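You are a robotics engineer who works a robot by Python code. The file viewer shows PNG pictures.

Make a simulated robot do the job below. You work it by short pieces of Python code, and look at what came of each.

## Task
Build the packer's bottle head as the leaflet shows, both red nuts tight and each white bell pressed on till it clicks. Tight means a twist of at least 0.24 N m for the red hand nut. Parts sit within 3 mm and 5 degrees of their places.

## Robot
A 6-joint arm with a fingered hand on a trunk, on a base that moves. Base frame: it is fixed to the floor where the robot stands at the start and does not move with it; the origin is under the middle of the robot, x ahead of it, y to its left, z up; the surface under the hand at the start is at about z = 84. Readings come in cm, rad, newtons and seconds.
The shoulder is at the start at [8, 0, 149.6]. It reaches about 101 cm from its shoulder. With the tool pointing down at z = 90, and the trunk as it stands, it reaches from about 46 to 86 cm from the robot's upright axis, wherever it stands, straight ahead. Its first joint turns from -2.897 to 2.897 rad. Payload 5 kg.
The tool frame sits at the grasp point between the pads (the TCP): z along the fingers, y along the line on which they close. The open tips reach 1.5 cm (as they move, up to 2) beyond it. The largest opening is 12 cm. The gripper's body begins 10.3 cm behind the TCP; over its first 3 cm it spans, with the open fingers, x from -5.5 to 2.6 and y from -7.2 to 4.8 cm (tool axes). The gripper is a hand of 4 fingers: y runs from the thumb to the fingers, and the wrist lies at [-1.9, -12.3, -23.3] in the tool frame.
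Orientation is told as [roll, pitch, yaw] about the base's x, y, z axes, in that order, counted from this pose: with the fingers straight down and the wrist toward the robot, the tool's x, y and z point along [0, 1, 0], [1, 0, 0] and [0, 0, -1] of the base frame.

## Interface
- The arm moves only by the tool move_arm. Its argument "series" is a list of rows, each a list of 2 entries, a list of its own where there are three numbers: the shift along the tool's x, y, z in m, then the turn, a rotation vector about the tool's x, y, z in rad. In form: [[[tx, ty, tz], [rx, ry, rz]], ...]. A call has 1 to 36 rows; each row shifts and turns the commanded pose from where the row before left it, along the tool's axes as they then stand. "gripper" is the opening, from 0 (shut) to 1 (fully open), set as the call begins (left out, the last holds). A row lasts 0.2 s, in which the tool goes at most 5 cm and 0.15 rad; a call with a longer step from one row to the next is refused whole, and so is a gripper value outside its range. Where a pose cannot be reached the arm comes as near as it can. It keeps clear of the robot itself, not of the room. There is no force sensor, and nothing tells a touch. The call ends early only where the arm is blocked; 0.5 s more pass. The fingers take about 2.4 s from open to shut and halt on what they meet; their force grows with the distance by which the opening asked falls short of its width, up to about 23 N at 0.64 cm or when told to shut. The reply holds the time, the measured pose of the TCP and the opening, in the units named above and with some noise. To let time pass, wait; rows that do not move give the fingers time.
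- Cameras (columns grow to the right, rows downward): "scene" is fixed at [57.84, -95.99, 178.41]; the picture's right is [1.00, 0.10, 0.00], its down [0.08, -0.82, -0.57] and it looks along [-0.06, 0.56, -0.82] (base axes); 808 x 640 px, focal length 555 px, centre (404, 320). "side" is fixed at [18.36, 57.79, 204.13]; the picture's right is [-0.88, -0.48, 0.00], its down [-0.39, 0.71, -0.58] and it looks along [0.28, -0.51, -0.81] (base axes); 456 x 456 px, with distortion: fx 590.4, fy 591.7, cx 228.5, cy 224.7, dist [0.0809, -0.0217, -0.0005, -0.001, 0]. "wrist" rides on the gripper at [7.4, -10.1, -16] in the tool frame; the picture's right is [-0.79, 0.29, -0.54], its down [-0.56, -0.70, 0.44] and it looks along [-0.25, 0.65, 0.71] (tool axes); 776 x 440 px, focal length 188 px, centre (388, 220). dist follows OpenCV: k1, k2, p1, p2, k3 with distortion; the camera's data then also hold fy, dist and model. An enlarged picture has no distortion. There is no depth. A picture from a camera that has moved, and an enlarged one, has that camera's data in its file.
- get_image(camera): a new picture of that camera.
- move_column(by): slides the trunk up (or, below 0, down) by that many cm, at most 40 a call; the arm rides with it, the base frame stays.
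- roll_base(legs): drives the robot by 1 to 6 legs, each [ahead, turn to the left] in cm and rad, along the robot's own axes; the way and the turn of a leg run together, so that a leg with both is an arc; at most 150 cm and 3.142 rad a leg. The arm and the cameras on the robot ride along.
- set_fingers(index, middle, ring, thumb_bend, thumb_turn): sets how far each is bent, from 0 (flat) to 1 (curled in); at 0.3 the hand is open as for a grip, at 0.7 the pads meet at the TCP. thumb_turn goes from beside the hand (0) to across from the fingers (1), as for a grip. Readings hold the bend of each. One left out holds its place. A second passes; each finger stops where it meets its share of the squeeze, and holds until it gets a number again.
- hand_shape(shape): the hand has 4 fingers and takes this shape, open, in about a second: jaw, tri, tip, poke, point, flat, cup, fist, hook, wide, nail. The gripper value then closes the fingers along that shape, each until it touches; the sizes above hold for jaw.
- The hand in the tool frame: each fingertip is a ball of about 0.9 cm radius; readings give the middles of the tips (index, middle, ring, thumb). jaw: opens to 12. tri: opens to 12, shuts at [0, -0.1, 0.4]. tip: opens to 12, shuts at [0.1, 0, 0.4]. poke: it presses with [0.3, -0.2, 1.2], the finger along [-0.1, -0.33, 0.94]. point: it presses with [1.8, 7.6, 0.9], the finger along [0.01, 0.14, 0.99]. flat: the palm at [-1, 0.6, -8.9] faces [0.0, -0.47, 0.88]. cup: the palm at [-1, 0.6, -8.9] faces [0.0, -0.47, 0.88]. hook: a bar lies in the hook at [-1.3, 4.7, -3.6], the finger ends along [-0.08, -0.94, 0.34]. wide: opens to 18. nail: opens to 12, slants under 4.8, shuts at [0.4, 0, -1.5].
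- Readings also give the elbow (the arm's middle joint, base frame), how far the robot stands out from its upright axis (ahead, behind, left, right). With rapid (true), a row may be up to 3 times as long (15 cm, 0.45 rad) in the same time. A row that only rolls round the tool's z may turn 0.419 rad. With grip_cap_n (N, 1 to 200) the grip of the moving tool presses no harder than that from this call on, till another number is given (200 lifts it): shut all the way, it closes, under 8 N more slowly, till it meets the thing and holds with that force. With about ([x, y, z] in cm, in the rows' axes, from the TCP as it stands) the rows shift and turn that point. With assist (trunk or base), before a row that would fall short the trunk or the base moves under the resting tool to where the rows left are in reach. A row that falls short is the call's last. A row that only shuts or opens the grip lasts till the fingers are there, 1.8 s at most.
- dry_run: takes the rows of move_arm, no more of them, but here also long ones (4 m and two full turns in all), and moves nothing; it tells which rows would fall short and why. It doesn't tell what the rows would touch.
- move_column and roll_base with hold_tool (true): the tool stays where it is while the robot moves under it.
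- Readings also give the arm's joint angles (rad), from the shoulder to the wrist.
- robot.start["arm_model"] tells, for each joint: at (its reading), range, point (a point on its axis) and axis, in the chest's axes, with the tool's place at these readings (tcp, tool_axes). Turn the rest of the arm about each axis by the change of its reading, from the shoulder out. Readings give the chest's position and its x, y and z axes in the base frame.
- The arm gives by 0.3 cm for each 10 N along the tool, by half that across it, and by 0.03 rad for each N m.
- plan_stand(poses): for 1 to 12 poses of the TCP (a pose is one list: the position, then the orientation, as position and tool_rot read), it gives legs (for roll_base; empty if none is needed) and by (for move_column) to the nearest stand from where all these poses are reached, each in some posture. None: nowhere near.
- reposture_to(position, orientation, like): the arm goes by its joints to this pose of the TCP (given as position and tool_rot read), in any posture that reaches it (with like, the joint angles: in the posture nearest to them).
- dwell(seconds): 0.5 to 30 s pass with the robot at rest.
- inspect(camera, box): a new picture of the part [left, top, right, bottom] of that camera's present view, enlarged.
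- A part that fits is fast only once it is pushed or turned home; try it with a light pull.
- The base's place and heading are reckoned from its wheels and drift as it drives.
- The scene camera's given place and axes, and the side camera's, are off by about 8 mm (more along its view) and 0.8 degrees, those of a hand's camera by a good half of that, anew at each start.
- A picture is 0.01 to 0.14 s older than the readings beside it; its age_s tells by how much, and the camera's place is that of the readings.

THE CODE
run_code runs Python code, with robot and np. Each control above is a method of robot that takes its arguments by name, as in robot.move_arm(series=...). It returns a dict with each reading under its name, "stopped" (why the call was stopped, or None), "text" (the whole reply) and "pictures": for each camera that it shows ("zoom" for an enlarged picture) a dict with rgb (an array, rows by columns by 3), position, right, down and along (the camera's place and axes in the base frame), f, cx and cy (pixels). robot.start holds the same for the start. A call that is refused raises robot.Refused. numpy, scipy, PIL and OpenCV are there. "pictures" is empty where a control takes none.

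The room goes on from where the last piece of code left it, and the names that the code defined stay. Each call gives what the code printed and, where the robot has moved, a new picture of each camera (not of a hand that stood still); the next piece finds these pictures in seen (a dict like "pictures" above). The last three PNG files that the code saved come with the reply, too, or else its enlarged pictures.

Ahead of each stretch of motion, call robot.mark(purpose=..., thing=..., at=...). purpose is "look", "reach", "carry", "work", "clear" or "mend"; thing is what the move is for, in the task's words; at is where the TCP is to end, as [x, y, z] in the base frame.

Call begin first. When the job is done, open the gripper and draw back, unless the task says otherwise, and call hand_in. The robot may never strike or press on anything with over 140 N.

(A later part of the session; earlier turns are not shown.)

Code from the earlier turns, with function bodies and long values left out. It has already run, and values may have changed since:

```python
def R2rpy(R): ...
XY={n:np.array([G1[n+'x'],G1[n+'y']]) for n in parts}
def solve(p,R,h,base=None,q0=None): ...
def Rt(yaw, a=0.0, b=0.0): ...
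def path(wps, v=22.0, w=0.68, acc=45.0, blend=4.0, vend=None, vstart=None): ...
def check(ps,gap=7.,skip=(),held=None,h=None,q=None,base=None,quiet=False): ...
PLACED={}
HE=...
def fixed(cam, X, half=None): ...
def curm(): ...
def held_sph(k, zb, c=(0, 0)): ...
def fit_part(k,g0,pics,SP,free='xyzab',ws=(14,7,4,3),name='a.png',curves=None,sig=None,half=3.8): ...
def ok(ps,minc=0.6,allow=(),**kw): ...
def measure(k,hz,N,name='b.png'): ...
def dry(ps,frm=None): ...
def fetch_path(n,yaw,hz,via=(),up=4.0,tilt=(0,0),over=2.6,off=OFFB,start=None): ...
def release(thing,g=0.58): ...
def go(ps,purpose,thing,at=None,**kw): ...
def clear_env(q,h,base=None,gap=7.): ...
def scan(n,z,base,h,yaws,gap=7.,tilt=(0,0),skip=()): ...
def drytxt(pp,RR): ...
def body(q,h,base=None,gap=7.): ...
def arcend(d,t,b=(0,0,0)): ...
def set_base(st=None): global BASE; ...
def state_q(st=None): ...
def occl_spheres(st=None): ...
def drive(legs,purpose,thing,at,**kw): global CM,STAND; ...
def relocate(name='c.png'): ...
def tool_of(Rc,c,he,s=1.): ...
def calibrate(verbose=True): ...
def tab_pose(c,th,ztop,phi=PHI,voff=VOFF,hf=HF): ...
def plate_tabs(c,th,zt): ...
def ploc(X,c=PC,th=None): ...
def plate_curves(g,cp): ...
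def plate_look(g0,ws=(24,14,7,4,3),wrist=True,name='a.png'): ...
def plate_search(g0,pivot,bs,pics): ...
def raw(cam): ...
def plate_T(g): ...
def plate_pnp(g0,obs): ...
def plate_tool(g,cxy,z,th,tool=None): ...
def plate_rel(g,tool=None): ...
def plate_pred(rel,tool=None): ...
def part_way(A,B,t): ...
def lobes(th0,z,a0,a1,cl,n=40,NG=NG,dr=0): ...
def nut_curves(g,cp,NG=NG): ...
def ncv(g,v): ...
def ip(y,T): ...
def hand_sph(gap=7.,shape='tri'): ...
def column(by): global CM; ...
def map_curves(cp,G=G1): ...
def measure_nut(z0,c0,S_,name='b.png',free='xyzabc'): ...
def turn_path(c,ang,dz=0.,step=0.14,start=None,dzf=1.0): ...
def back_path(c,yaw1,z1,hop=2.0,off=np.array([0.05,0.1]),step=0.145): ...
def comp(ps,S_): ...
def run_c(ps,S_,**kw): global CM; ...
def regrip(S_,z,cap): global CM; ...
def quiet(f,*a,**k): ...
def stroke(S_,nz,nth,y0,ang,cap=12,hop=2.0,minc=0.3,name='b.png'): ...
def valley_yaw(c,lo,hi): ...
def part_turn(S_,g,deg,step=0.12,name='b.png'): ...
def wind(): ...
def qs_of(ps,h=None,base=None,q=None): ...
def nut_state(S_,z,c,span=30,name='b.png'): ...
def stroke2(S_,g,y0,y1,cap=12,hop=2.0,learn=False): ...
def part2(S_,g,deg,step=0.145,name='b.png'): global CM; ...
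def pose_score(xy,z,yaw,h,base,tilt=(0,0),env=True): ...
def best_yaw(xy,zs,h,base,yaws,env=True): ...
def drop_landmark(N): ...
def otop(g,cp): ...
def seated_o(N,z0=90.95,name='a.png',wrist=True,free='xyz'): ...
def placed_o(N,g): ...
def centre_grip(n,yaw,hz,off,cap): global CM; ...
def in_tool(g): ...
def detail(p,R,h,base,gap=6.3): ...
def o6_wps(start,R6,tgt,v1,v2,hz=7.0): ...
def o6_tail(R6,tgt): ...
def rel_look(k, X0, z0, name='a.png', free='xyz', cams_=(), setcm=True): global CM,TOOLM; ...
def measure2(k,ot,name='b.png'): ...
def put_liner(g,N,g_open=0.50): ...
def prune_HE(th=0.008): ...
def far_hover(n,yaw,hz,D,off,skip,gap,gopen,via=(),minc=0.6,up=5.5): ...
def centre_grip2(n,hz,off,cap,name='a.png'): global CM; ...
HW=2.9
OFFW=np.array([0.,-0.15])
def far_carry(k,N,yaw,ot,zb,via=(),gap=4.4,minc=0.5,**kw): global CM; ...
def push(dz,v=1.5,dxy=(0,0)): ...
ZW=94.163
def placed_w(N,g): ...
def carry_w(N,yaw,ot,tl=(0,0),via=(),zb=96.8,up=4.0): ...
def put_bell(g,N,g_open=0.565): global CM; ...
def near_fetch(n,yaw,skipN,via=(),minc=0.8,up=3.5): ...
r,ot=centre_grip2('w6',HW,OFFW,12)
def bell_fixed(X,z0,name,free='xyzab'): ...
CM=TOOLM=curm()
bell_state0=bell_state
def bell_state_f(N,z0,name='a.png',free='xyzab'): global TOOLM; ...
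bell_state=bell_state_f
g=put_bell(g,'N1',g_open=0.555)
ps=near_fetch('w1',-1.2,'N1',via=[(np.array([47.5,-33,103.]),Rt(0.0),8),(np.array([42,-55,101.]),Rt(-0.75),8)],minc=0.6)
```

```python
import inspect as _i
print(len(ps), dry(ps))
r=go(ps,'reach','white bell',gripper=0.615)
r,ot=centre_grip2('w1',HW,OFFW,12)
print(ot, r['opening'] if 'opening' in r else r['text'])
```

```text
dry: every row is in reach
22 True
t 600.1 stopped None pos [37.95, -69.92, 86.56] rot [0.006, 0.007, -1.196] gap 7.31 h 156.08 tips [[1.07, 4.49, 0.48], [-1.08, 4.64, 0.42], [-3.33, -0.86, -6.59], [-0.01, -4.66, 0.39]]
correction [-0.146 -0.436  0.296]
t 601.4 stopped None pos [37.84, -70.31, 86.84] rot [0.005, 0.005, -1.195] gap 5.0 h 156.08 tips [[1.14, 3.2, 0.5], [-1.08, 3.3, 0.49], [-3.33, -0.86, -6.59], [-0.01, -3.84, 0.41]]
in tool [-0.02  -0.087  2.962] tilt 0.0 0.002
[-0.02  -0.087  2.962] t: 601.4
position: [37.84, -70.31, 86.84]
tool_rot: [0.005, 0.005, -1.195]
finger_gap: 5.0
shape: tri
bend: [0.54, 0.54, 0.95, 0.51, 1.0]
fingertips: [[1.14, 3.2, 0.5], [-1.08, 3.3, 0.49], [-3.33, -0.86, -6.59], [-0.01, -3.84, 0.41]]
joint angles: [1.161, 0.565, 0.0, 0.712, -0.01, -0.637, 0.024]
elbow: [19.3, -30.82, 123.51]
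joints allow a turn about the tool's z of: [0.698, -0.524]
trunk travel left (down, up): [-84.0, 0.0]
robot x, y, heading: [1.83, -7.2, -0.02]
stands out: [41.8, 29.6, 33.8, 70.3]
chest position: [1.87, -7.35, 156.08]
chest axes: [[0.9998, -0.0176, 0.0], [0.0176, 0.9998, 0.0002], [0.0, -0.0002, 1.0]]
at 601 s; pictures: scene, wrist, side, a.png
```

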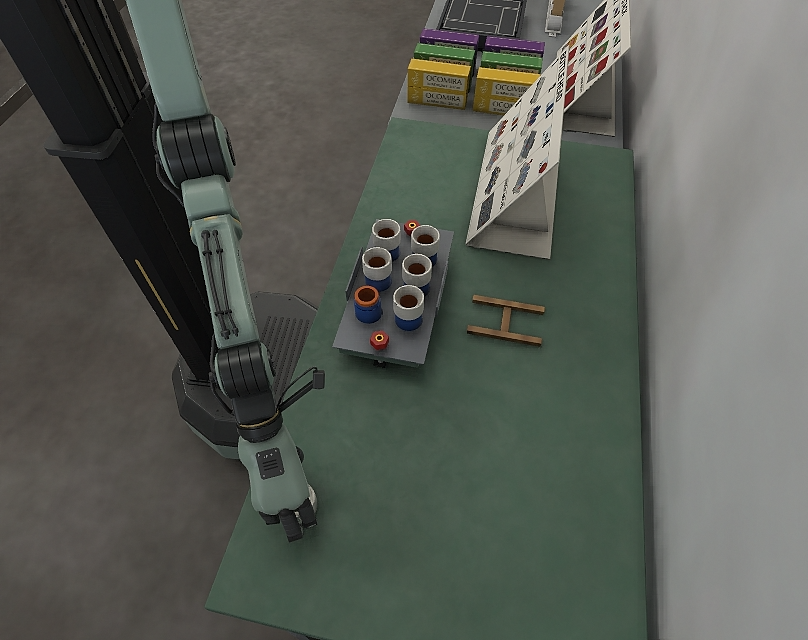

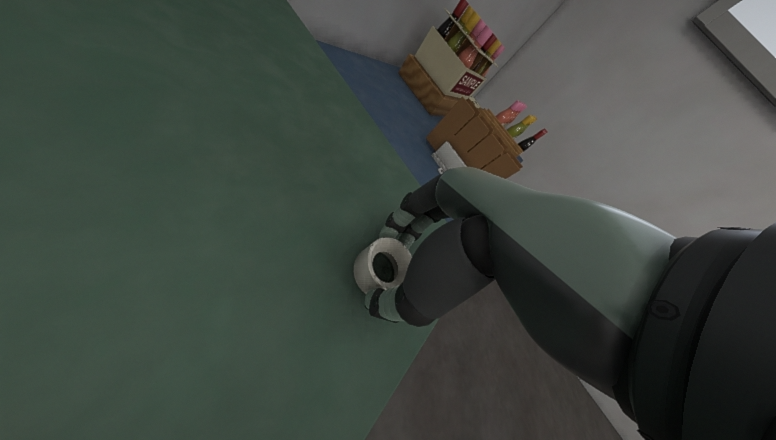

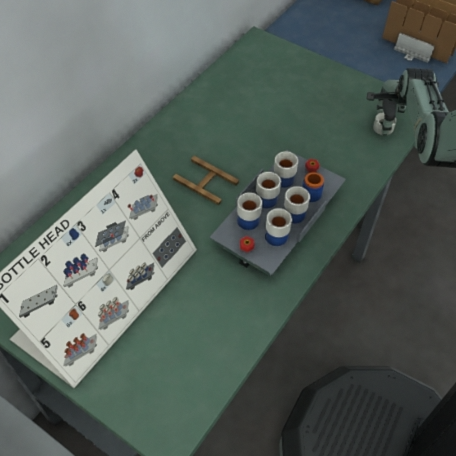

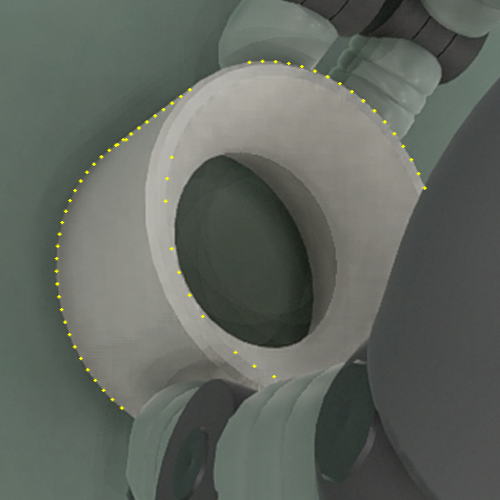

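```python
ps=carry_w('N5',-1.0,ot,up=11)
good=ok(ps,gap=5.6,held=held_sph('w',ot[2],ot[:2]),minc=0.5); print(good); assert dry(ps)
r=go(ps,'carry','white bell',at=np.r_[XY['N5'],97.0],gripper=0.0,grip_cap_n=200)
g=measure2('w',ot); print(g)
```

```text
rows 13 ik err 0.00 margin 0.49 dq 0.19 q [ 0.55 -0.15  2.06 -0.27 -1.31  0.42] [('held-oN5', (0.8, 13)), ('table', (1.5, 0)), ('held-neckN5', (1.6, 13)), ('wN6', (2.0, 13)), ('wN3', (2.2, 13))]
[ 0.553 -0.154  2.057 -0.265 -1.313  0.425]
dry: every row is in reach
t 604.5 stopped None pos [44.57, -33.84, 99.36] rot [-0.001, -0.002, -1.011] gap 4.6 h 156.06 tips [[1.21, 3.21, 0.45], [-1.22, 3.15, 0.48], [-3.32, -0.57, -7.81], [0.03, -3.51, 0.29]]
wrist fit 215 inliers 180 median 0.18 corr [-0.032 -0.011 -0.109 -0.001 -0.003  0.001] sd [0.008 0.012 0.005]
cal {'t': [0.0826, 0.2706, 0.3731], 'r': [0.0002, 0.0005, 0.0053], 's': 0.9949, 'he': [0.0215, -0.3652, 0.3554, 0.0046, 0.0042, -0.0067]} rms 0.60
tool [ 44.485 -33.668  99.743] [-0.006 -0.005 -1.005] cmd-tool [0.085 0.234 0.018] [ 0.007 -0.003  0.005]
fit {'x': 44.543, 'y': -33.609, 'z': 96.892, 'a': -0.002, 'b': -0.004} n [22, 64, 65] inl 136 med 0.28 sd [0.006 0.005 0.005 0.002 0.003]
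in tool [ 0.099 -0.032  2.851]
{'x': 44.54326444820296, 'y': -33.60930651335313, 'z': 96.89153021881918, 'a': -0.0016542771792540706, 'b': -0.004290261542756693}
at 604 s; pictures: scene, wrist, side, b.png
```

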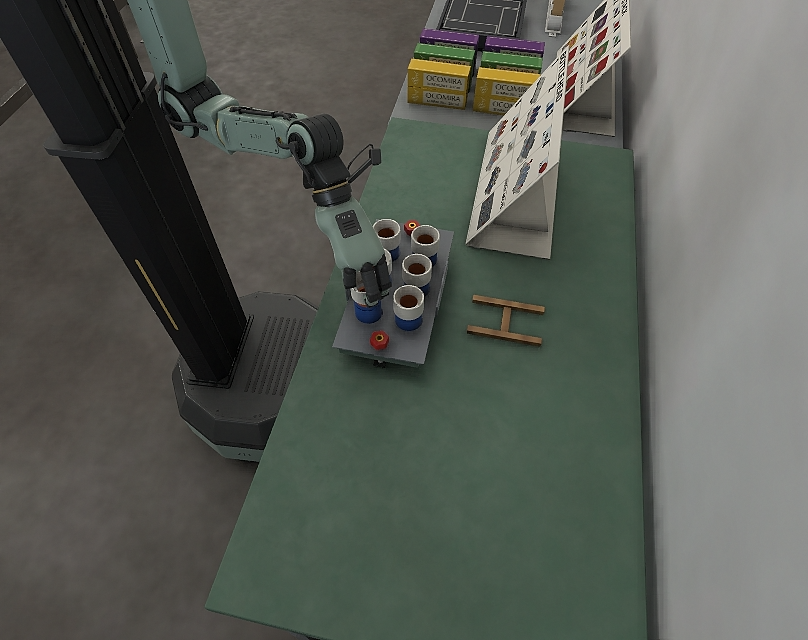

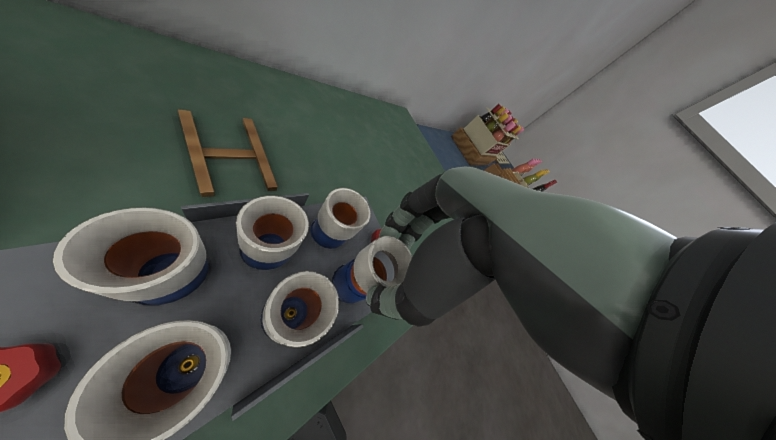

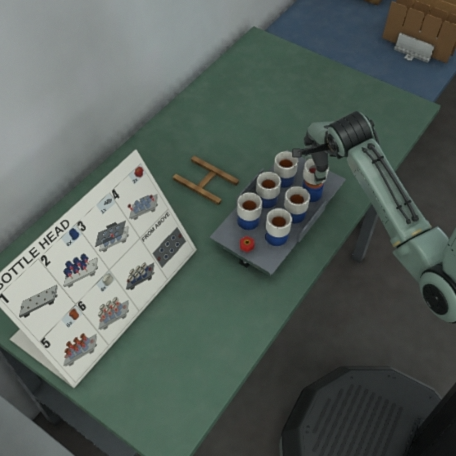

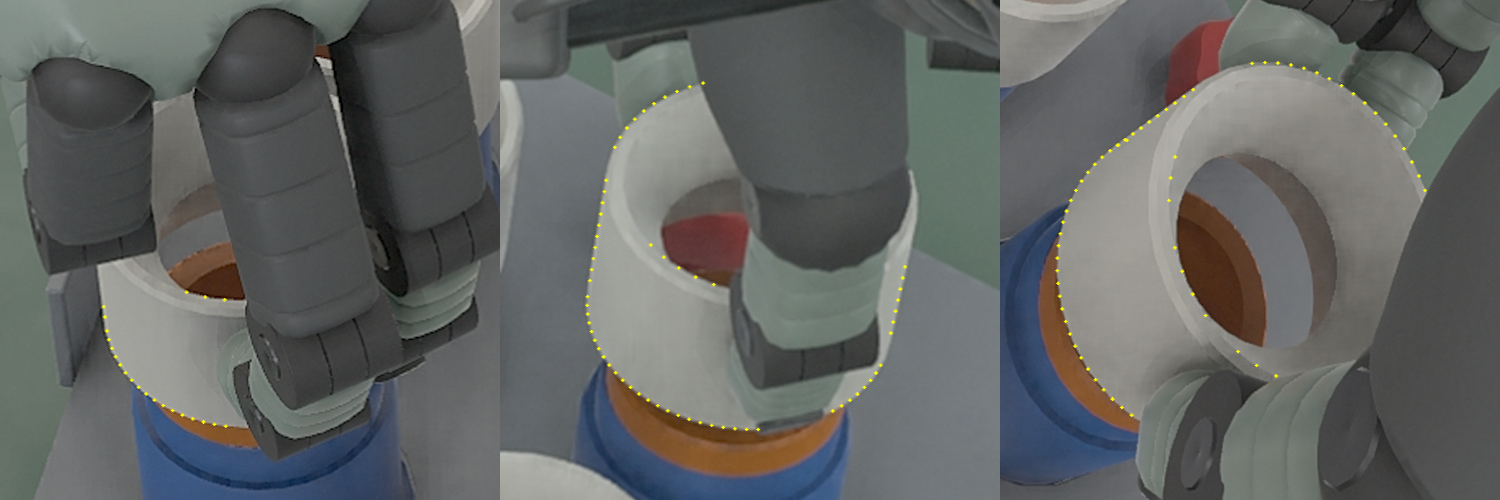

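```python
bell_state=bell_state0
g=put_bell(g,'N5',g_open=0.555)
print(g)
```

```text
t 605.8 stopped None pos [44.63, -33.78, 97.03] rot [-0.001, 0.0, -1.011] gap 4.6 h 156.06 tips [[1.21, 3.21, 0.45], [-1.22, 3.15, 0.48], [-3.32, -0.57, -7.81], [0.03, -3.51, 0.29]]
bell N5 off [ 0.056 -0.015] bottom 94.454 tilt 0.003 -0.003 | cmd-tool [-0.059  0.033  0.11 ] [-0.001  0.005 -0.   ] in tool [ 0.098 -0.042  2.838]
t 606.7 stopped None pos [44.43, -33.69, 96.48] rot [0.0, -0.007, -1.009] gap 4.6 h 156.01 tips [[1.21, 3.21, 0.45], [-1.22, 3.15, 0.48], [-3.32, -0.57, -7.81], [0.03, -3.51, 0.29]]
bell N5 off [0.041 0.001] bottom 94.151 tilt 0.002 -0.002 | cmd-tool [-0.047  0.002 -0.532] [0.002 0.01  0.   ] in tool [ 0.081 -0.046  2.772]
t 607.4 stopped None pos [44.59, -33.7, 96.74] rot [-0.003, 0.003, -1.009] gap 4.54 h 156.03 tips [[1.21, 3.21, 0.45], [-1.22, 3.15, 0.48], [-3.32, -0.57, -7.81], [0.03, -3.51, 0.29]]
bell N5 off [0.035 0.002] bottom 94.155 tilt 0.004 0.001 | cmd-tool [-0.04   0.003  0.353] [-0.003  0.004  0.   ] in tool [ 0.093 -0.026  2.873]
t 608.9 stopped None pos [44.63, -33.61, 96.85] rot [-0.003, 0.003, -1.009] gap 6.67 h 155.97 tips [[1.19, 4.23, 0.47], [-1.14, 4.22, 0.56], [-3.3, -0.8, -6.56], [-0.04, -4.38, 0.41]]
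bell N5 off [0.043 0.   ] bottom 94.156 tilt 0.003 -0.001 | cmd-tool [-0.057 -0.039  0.093] [-0.002  0.004  0.   ] in tool [0.062 0.003 3.132]
{'x': 44.54917354171812, 'y': -33.37183791821885, 'z': 94.1562524452923, 'a': 0.0033062719615429307, 'b': -0.000907921941701433}
at 609 s; pictures: scene, wrist, side, c.png, b.png, a.png
```

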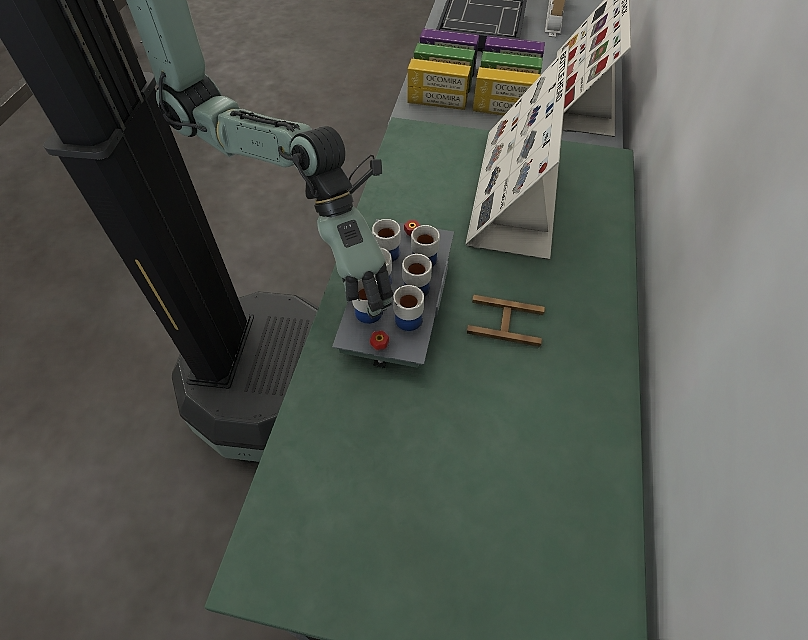

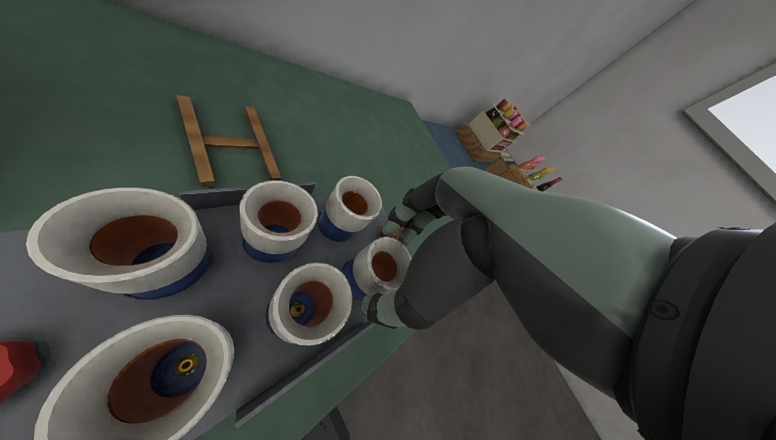

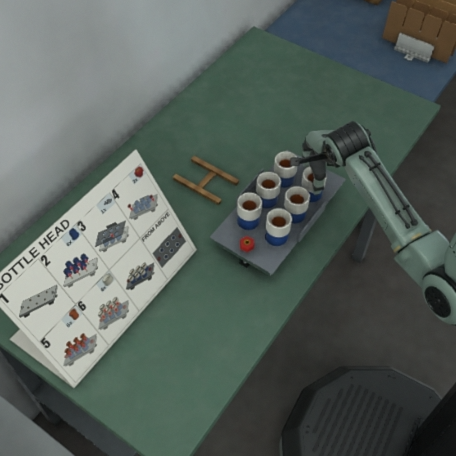

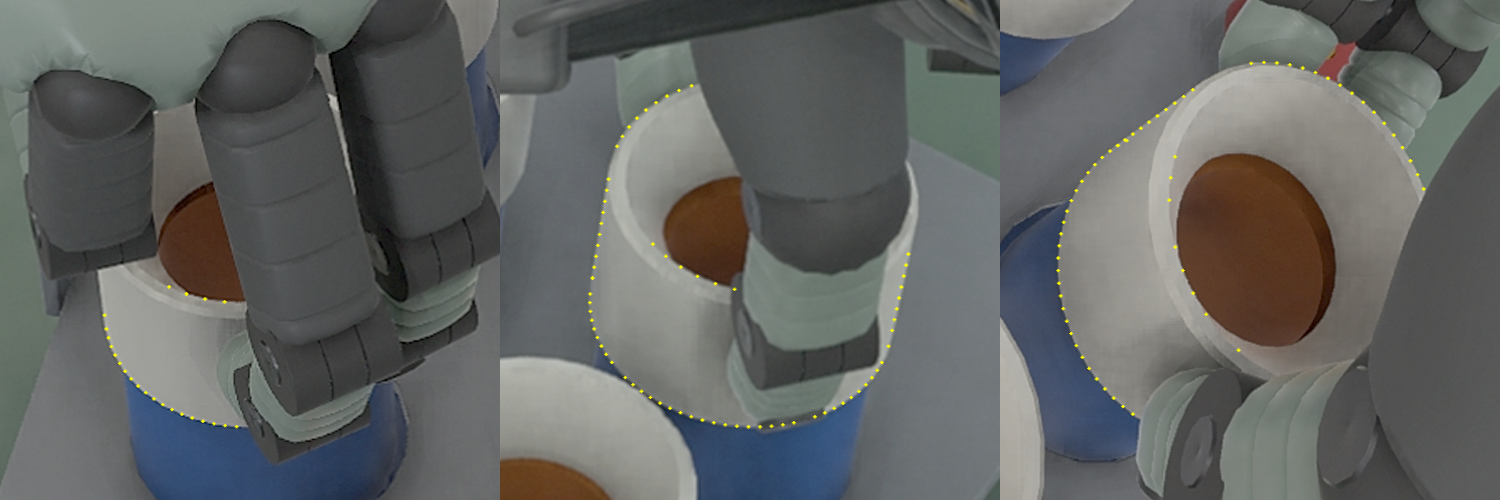

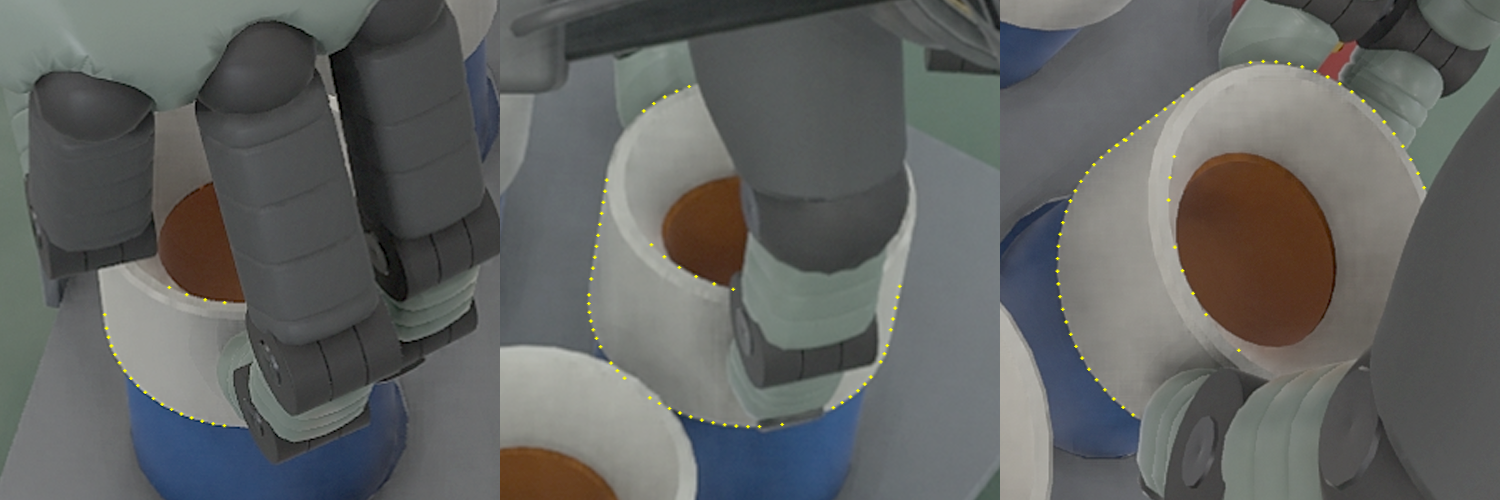

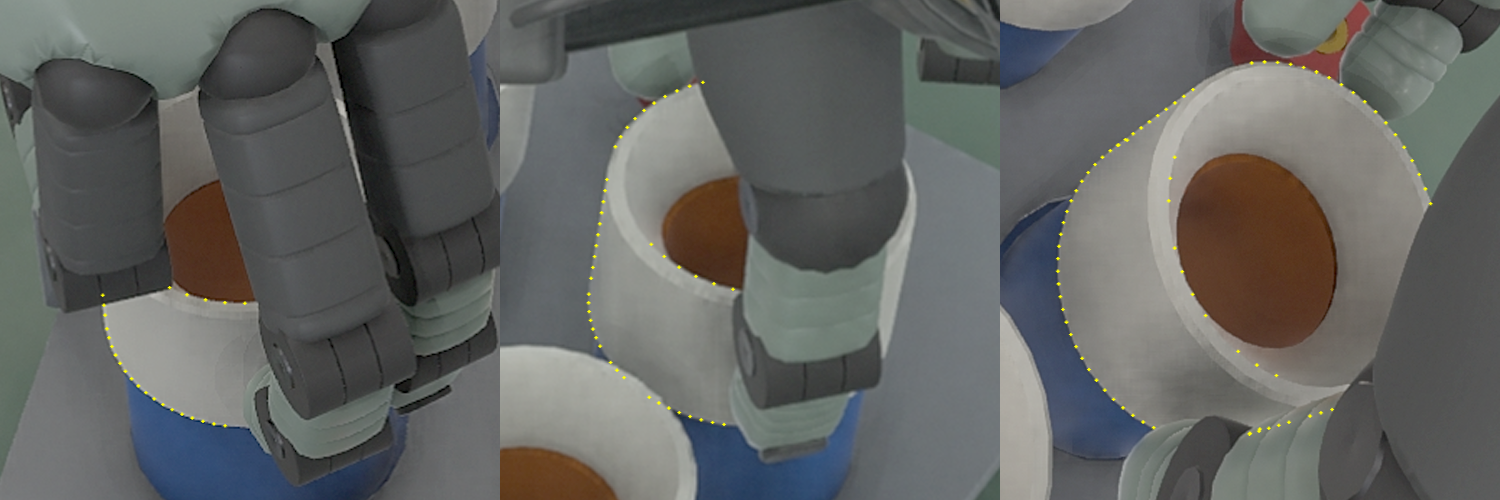

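```python
p,R=CM
wps=[(p,R),(p+[0,0,8],R),(np.array([41.0,-47.0,110.0]),Rt(-1.05))]
ps=path(wps)
print(len(ps),ps[0][0],ps[-1][0])
print(ok(ps,gap=6.67,skip=('wN5','oN5','neckN5'),minc=0.5))
print(dry(ps))
print(np.round([a[0] for a in ps],2))
```

```text
9 [ 44.505 -33.392  97.288] [ 41. -47. 110.]
rows 8 ik err 0.00 margin 0.39 dq 0.10 q [ 0.9   0.1   2.1  -0.08 -1.56  0.11] [('wN3', (1.3, 0)), ('wN6', (1.4, 0)), ('oN3', (2.1, 0)), ('oN6', (2.1, 0)), ('bN5', (2.3, 0))]
[ 0.903  0.104  2.101 -0.081 -1.564  0.108]
dry: every row is in reach
True
[[ 44.5  -33.39  97.29]
 [ 44.5  -33.39  98.32]
 [ 44.5  -33.39 100.71]
 [ 44.33 -34.08 104.22]
 [ 43.58 -36.97 106.52]
 [ 42.67 -40.5  107.75]
 [ 41.81 -43.84 108.91]
 [ 41.25 -46.04 109.67]
 [ 41.   -47.   110.  ]]
at 609 s; pictures: scene, wrist, side
```

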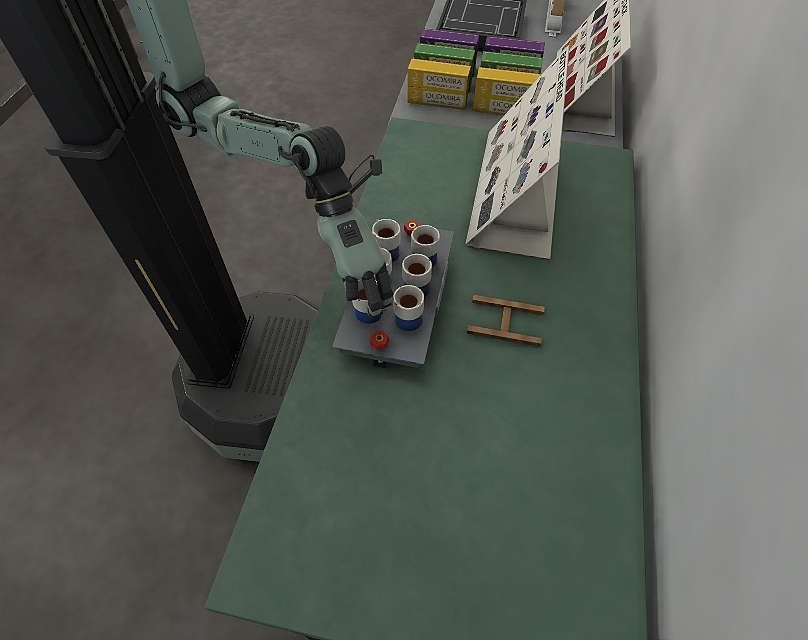

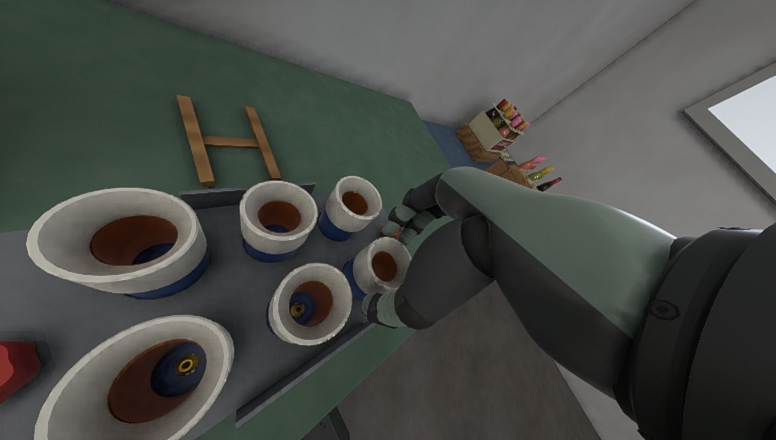

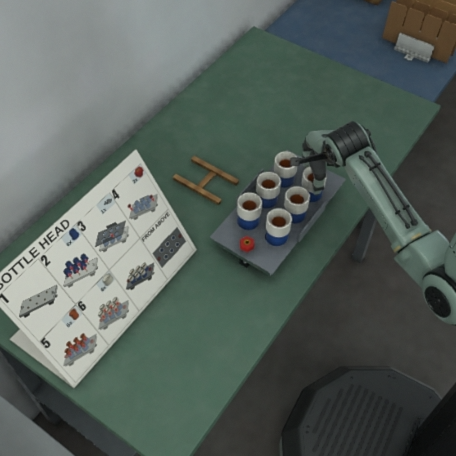

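```python
p,R=CM
wps=[(p,R),(p+[0,0,8],R),(np.array([37.0,-51.0,111.0]),Rt(-1.12))]
ps=path(wps)
print(ok(ps,gap=7.8,skip=('wN5','oN5','neckN5'),minc=0.5)); assert dry(ps)
r=go(ps,'clear','white bell',gripper=0.65)
for N in ['N1','N2','N3','N4','N5','N6']:
    gg=bell_fixed(XY[N],ZW,'t.png')
    print(N, 'off',np.round([gg['x']-XY[N][0],gg['y']-XY[N][1]],3),'bottom',round(gg['z'],3),'tilt',round(gg['a'],3),round(gg['b'],3))
from PIL import Image
z=robot.inspect(camera='scene',box=[315,205,475,375]); Image.fromarray(z['pictures']['zoom']['rgb']).save('f1.png')
z=robot.inspect(camera='side',box=[205,135,355,285]); Image.fromarray(z['pictures']['zoom']['rgb']).save('f2.png')
z=robot.inspect(camera='side',box=[0,145,205,395]); Image.fromarray(z['pictures']['zoom']['rgb']).save('f3.png')
```

```text
rows 9 ik err 0.00 margin 0.38 dq 0.10 q [ 1.03  0.14  2.09 -0.05 -1.58  0.06] [('wN3', (1.2, 0)), ('wN6', (1.4, 0)), ('oN3', (1.9, 0)), ('oN6', (2.0, 0)), ('neckN3', (2.2, 0))]
[ 1.025  0.14   2.089 -0.049 -1.585  0.065]
dry: every row is in reach
t 611.1 stopped None pos [36.94, -51.37, 110.76] rot [0.003, 0.006, -1.118] gap 7.7 h 155.97 tips [[1.22, 4.79, 0.5], [-1.21, 4.82, 0.44], [-3.3, -0.8, -6.56], [0.01, -4.96, 0.42]]
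fit {'x': 46.254, 'y': -17.584, 'z': 94.173, 'a': 0.0, 'b': 0.002} n [94, 102] inl 178 med 0.21 sd [0.005 0.005 0.003 0.002 0.002]
N1 off [-0.028 -0.009] bottom 94.173 tilt 0.0 0.002
fit {'x': 54.254, 'y': -18.486, 'z': 94.178, 'a': -0.0, 'b': 0.001} n [93, 101] inl 187 med 0.18 sd [0.005 0.005 0.003 0.002 0.002]
N2 off [0.005 0.019] bottom 94.178 tilt -0.0 0.001
fit {'x': 45.397, 'y': -25.482, 'z': 94.173, 'a': 0.001, 'b': 0.001} n [101, 102] inl 189 med 0.18 sd [0.005 0.005 0.003 0.002 0.002]
N3 off [0.007 0.   ] bottom 94.173 tilt 0.001 0.001
fit {'x': 53.267, 'y': -26.348, 'z': 94.171, 'a': 0.001, 'b': 0.002} n [100, 99] inl 192 med 0.18 sd [0.005 0.005 0.003 0.002 0.002]
N4 off [0.002 0.004] bottom 94.171 tilt 0.001 0.002
fit {'x': 44.539, 'y': -33.38, 'z': 94.162, 'a': 0.0, 'b': -0.0} n [101, 99] inl 197 med 0.19 sd [0.005 0.005 0.004 0.002 0.002]
N5 off [ 0.032 -0.008] bottom 94.162 tilt 0.0 -0.0
fit {'x': 52.446, 'y': -34.263, 'z': 94.166, 'a': 0.0, 'b': 0.002} n [102, 102] inl 196 med 0.14 sd [0.005 0.005 0.003 0.002 0.002]
N6 off [ 0.008 -0.018] bottom 94.166 tilt 0.0 0.002
at 611 s; pictures: scene, wrist, side, f1.png, f2.png, f3.png
```

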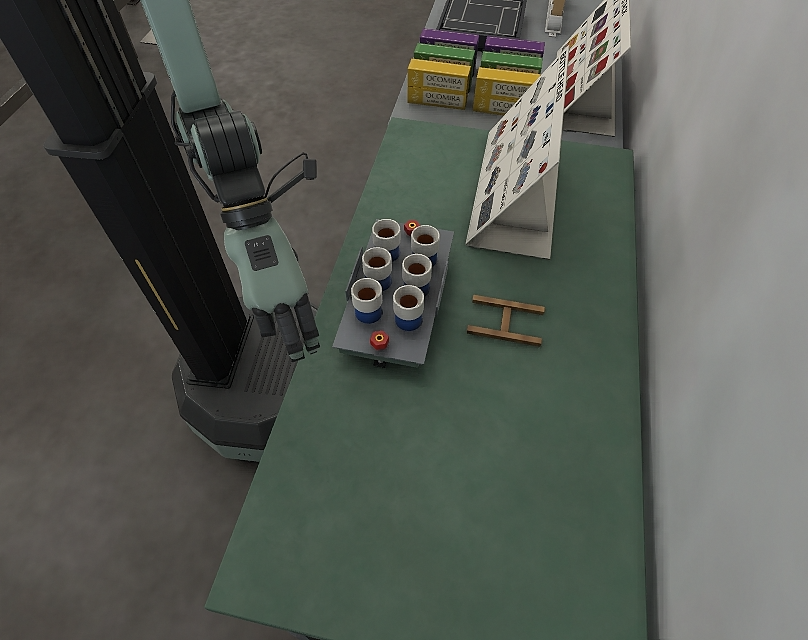

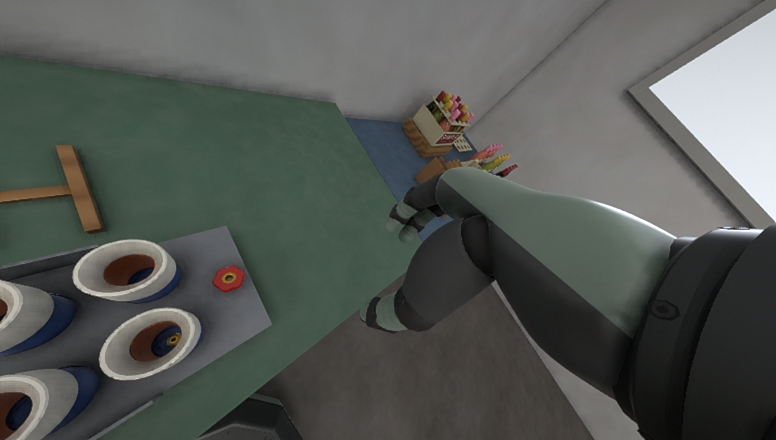

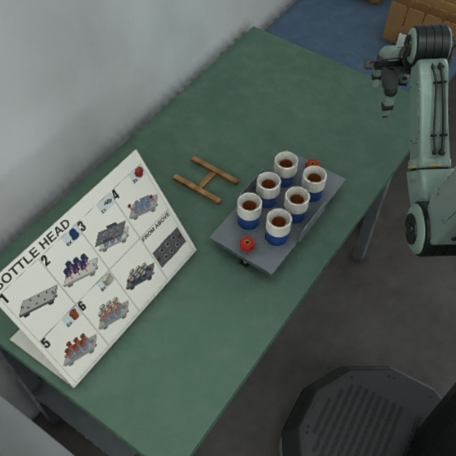

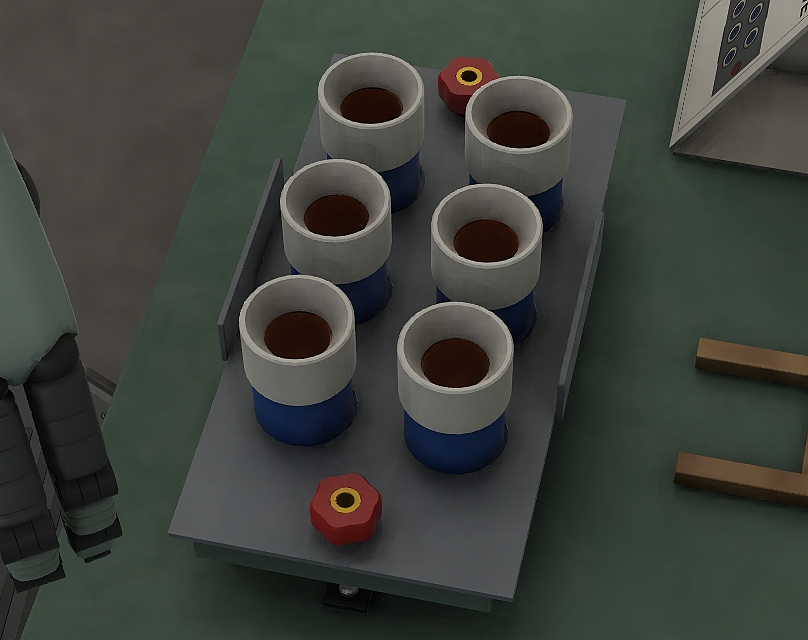

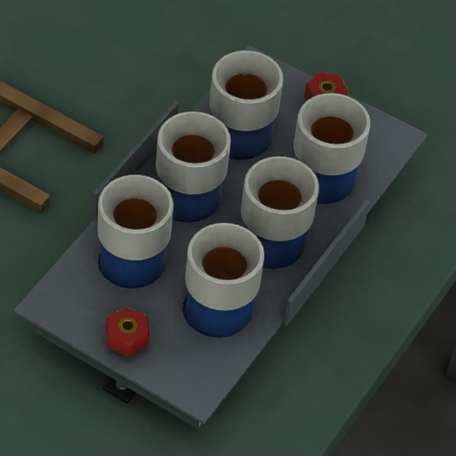

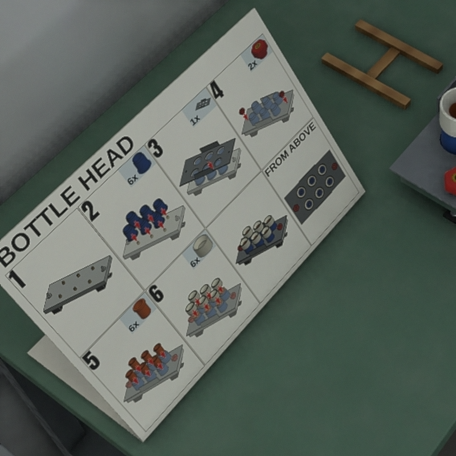

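Request:
hand_in()

```text
Handed in.
```

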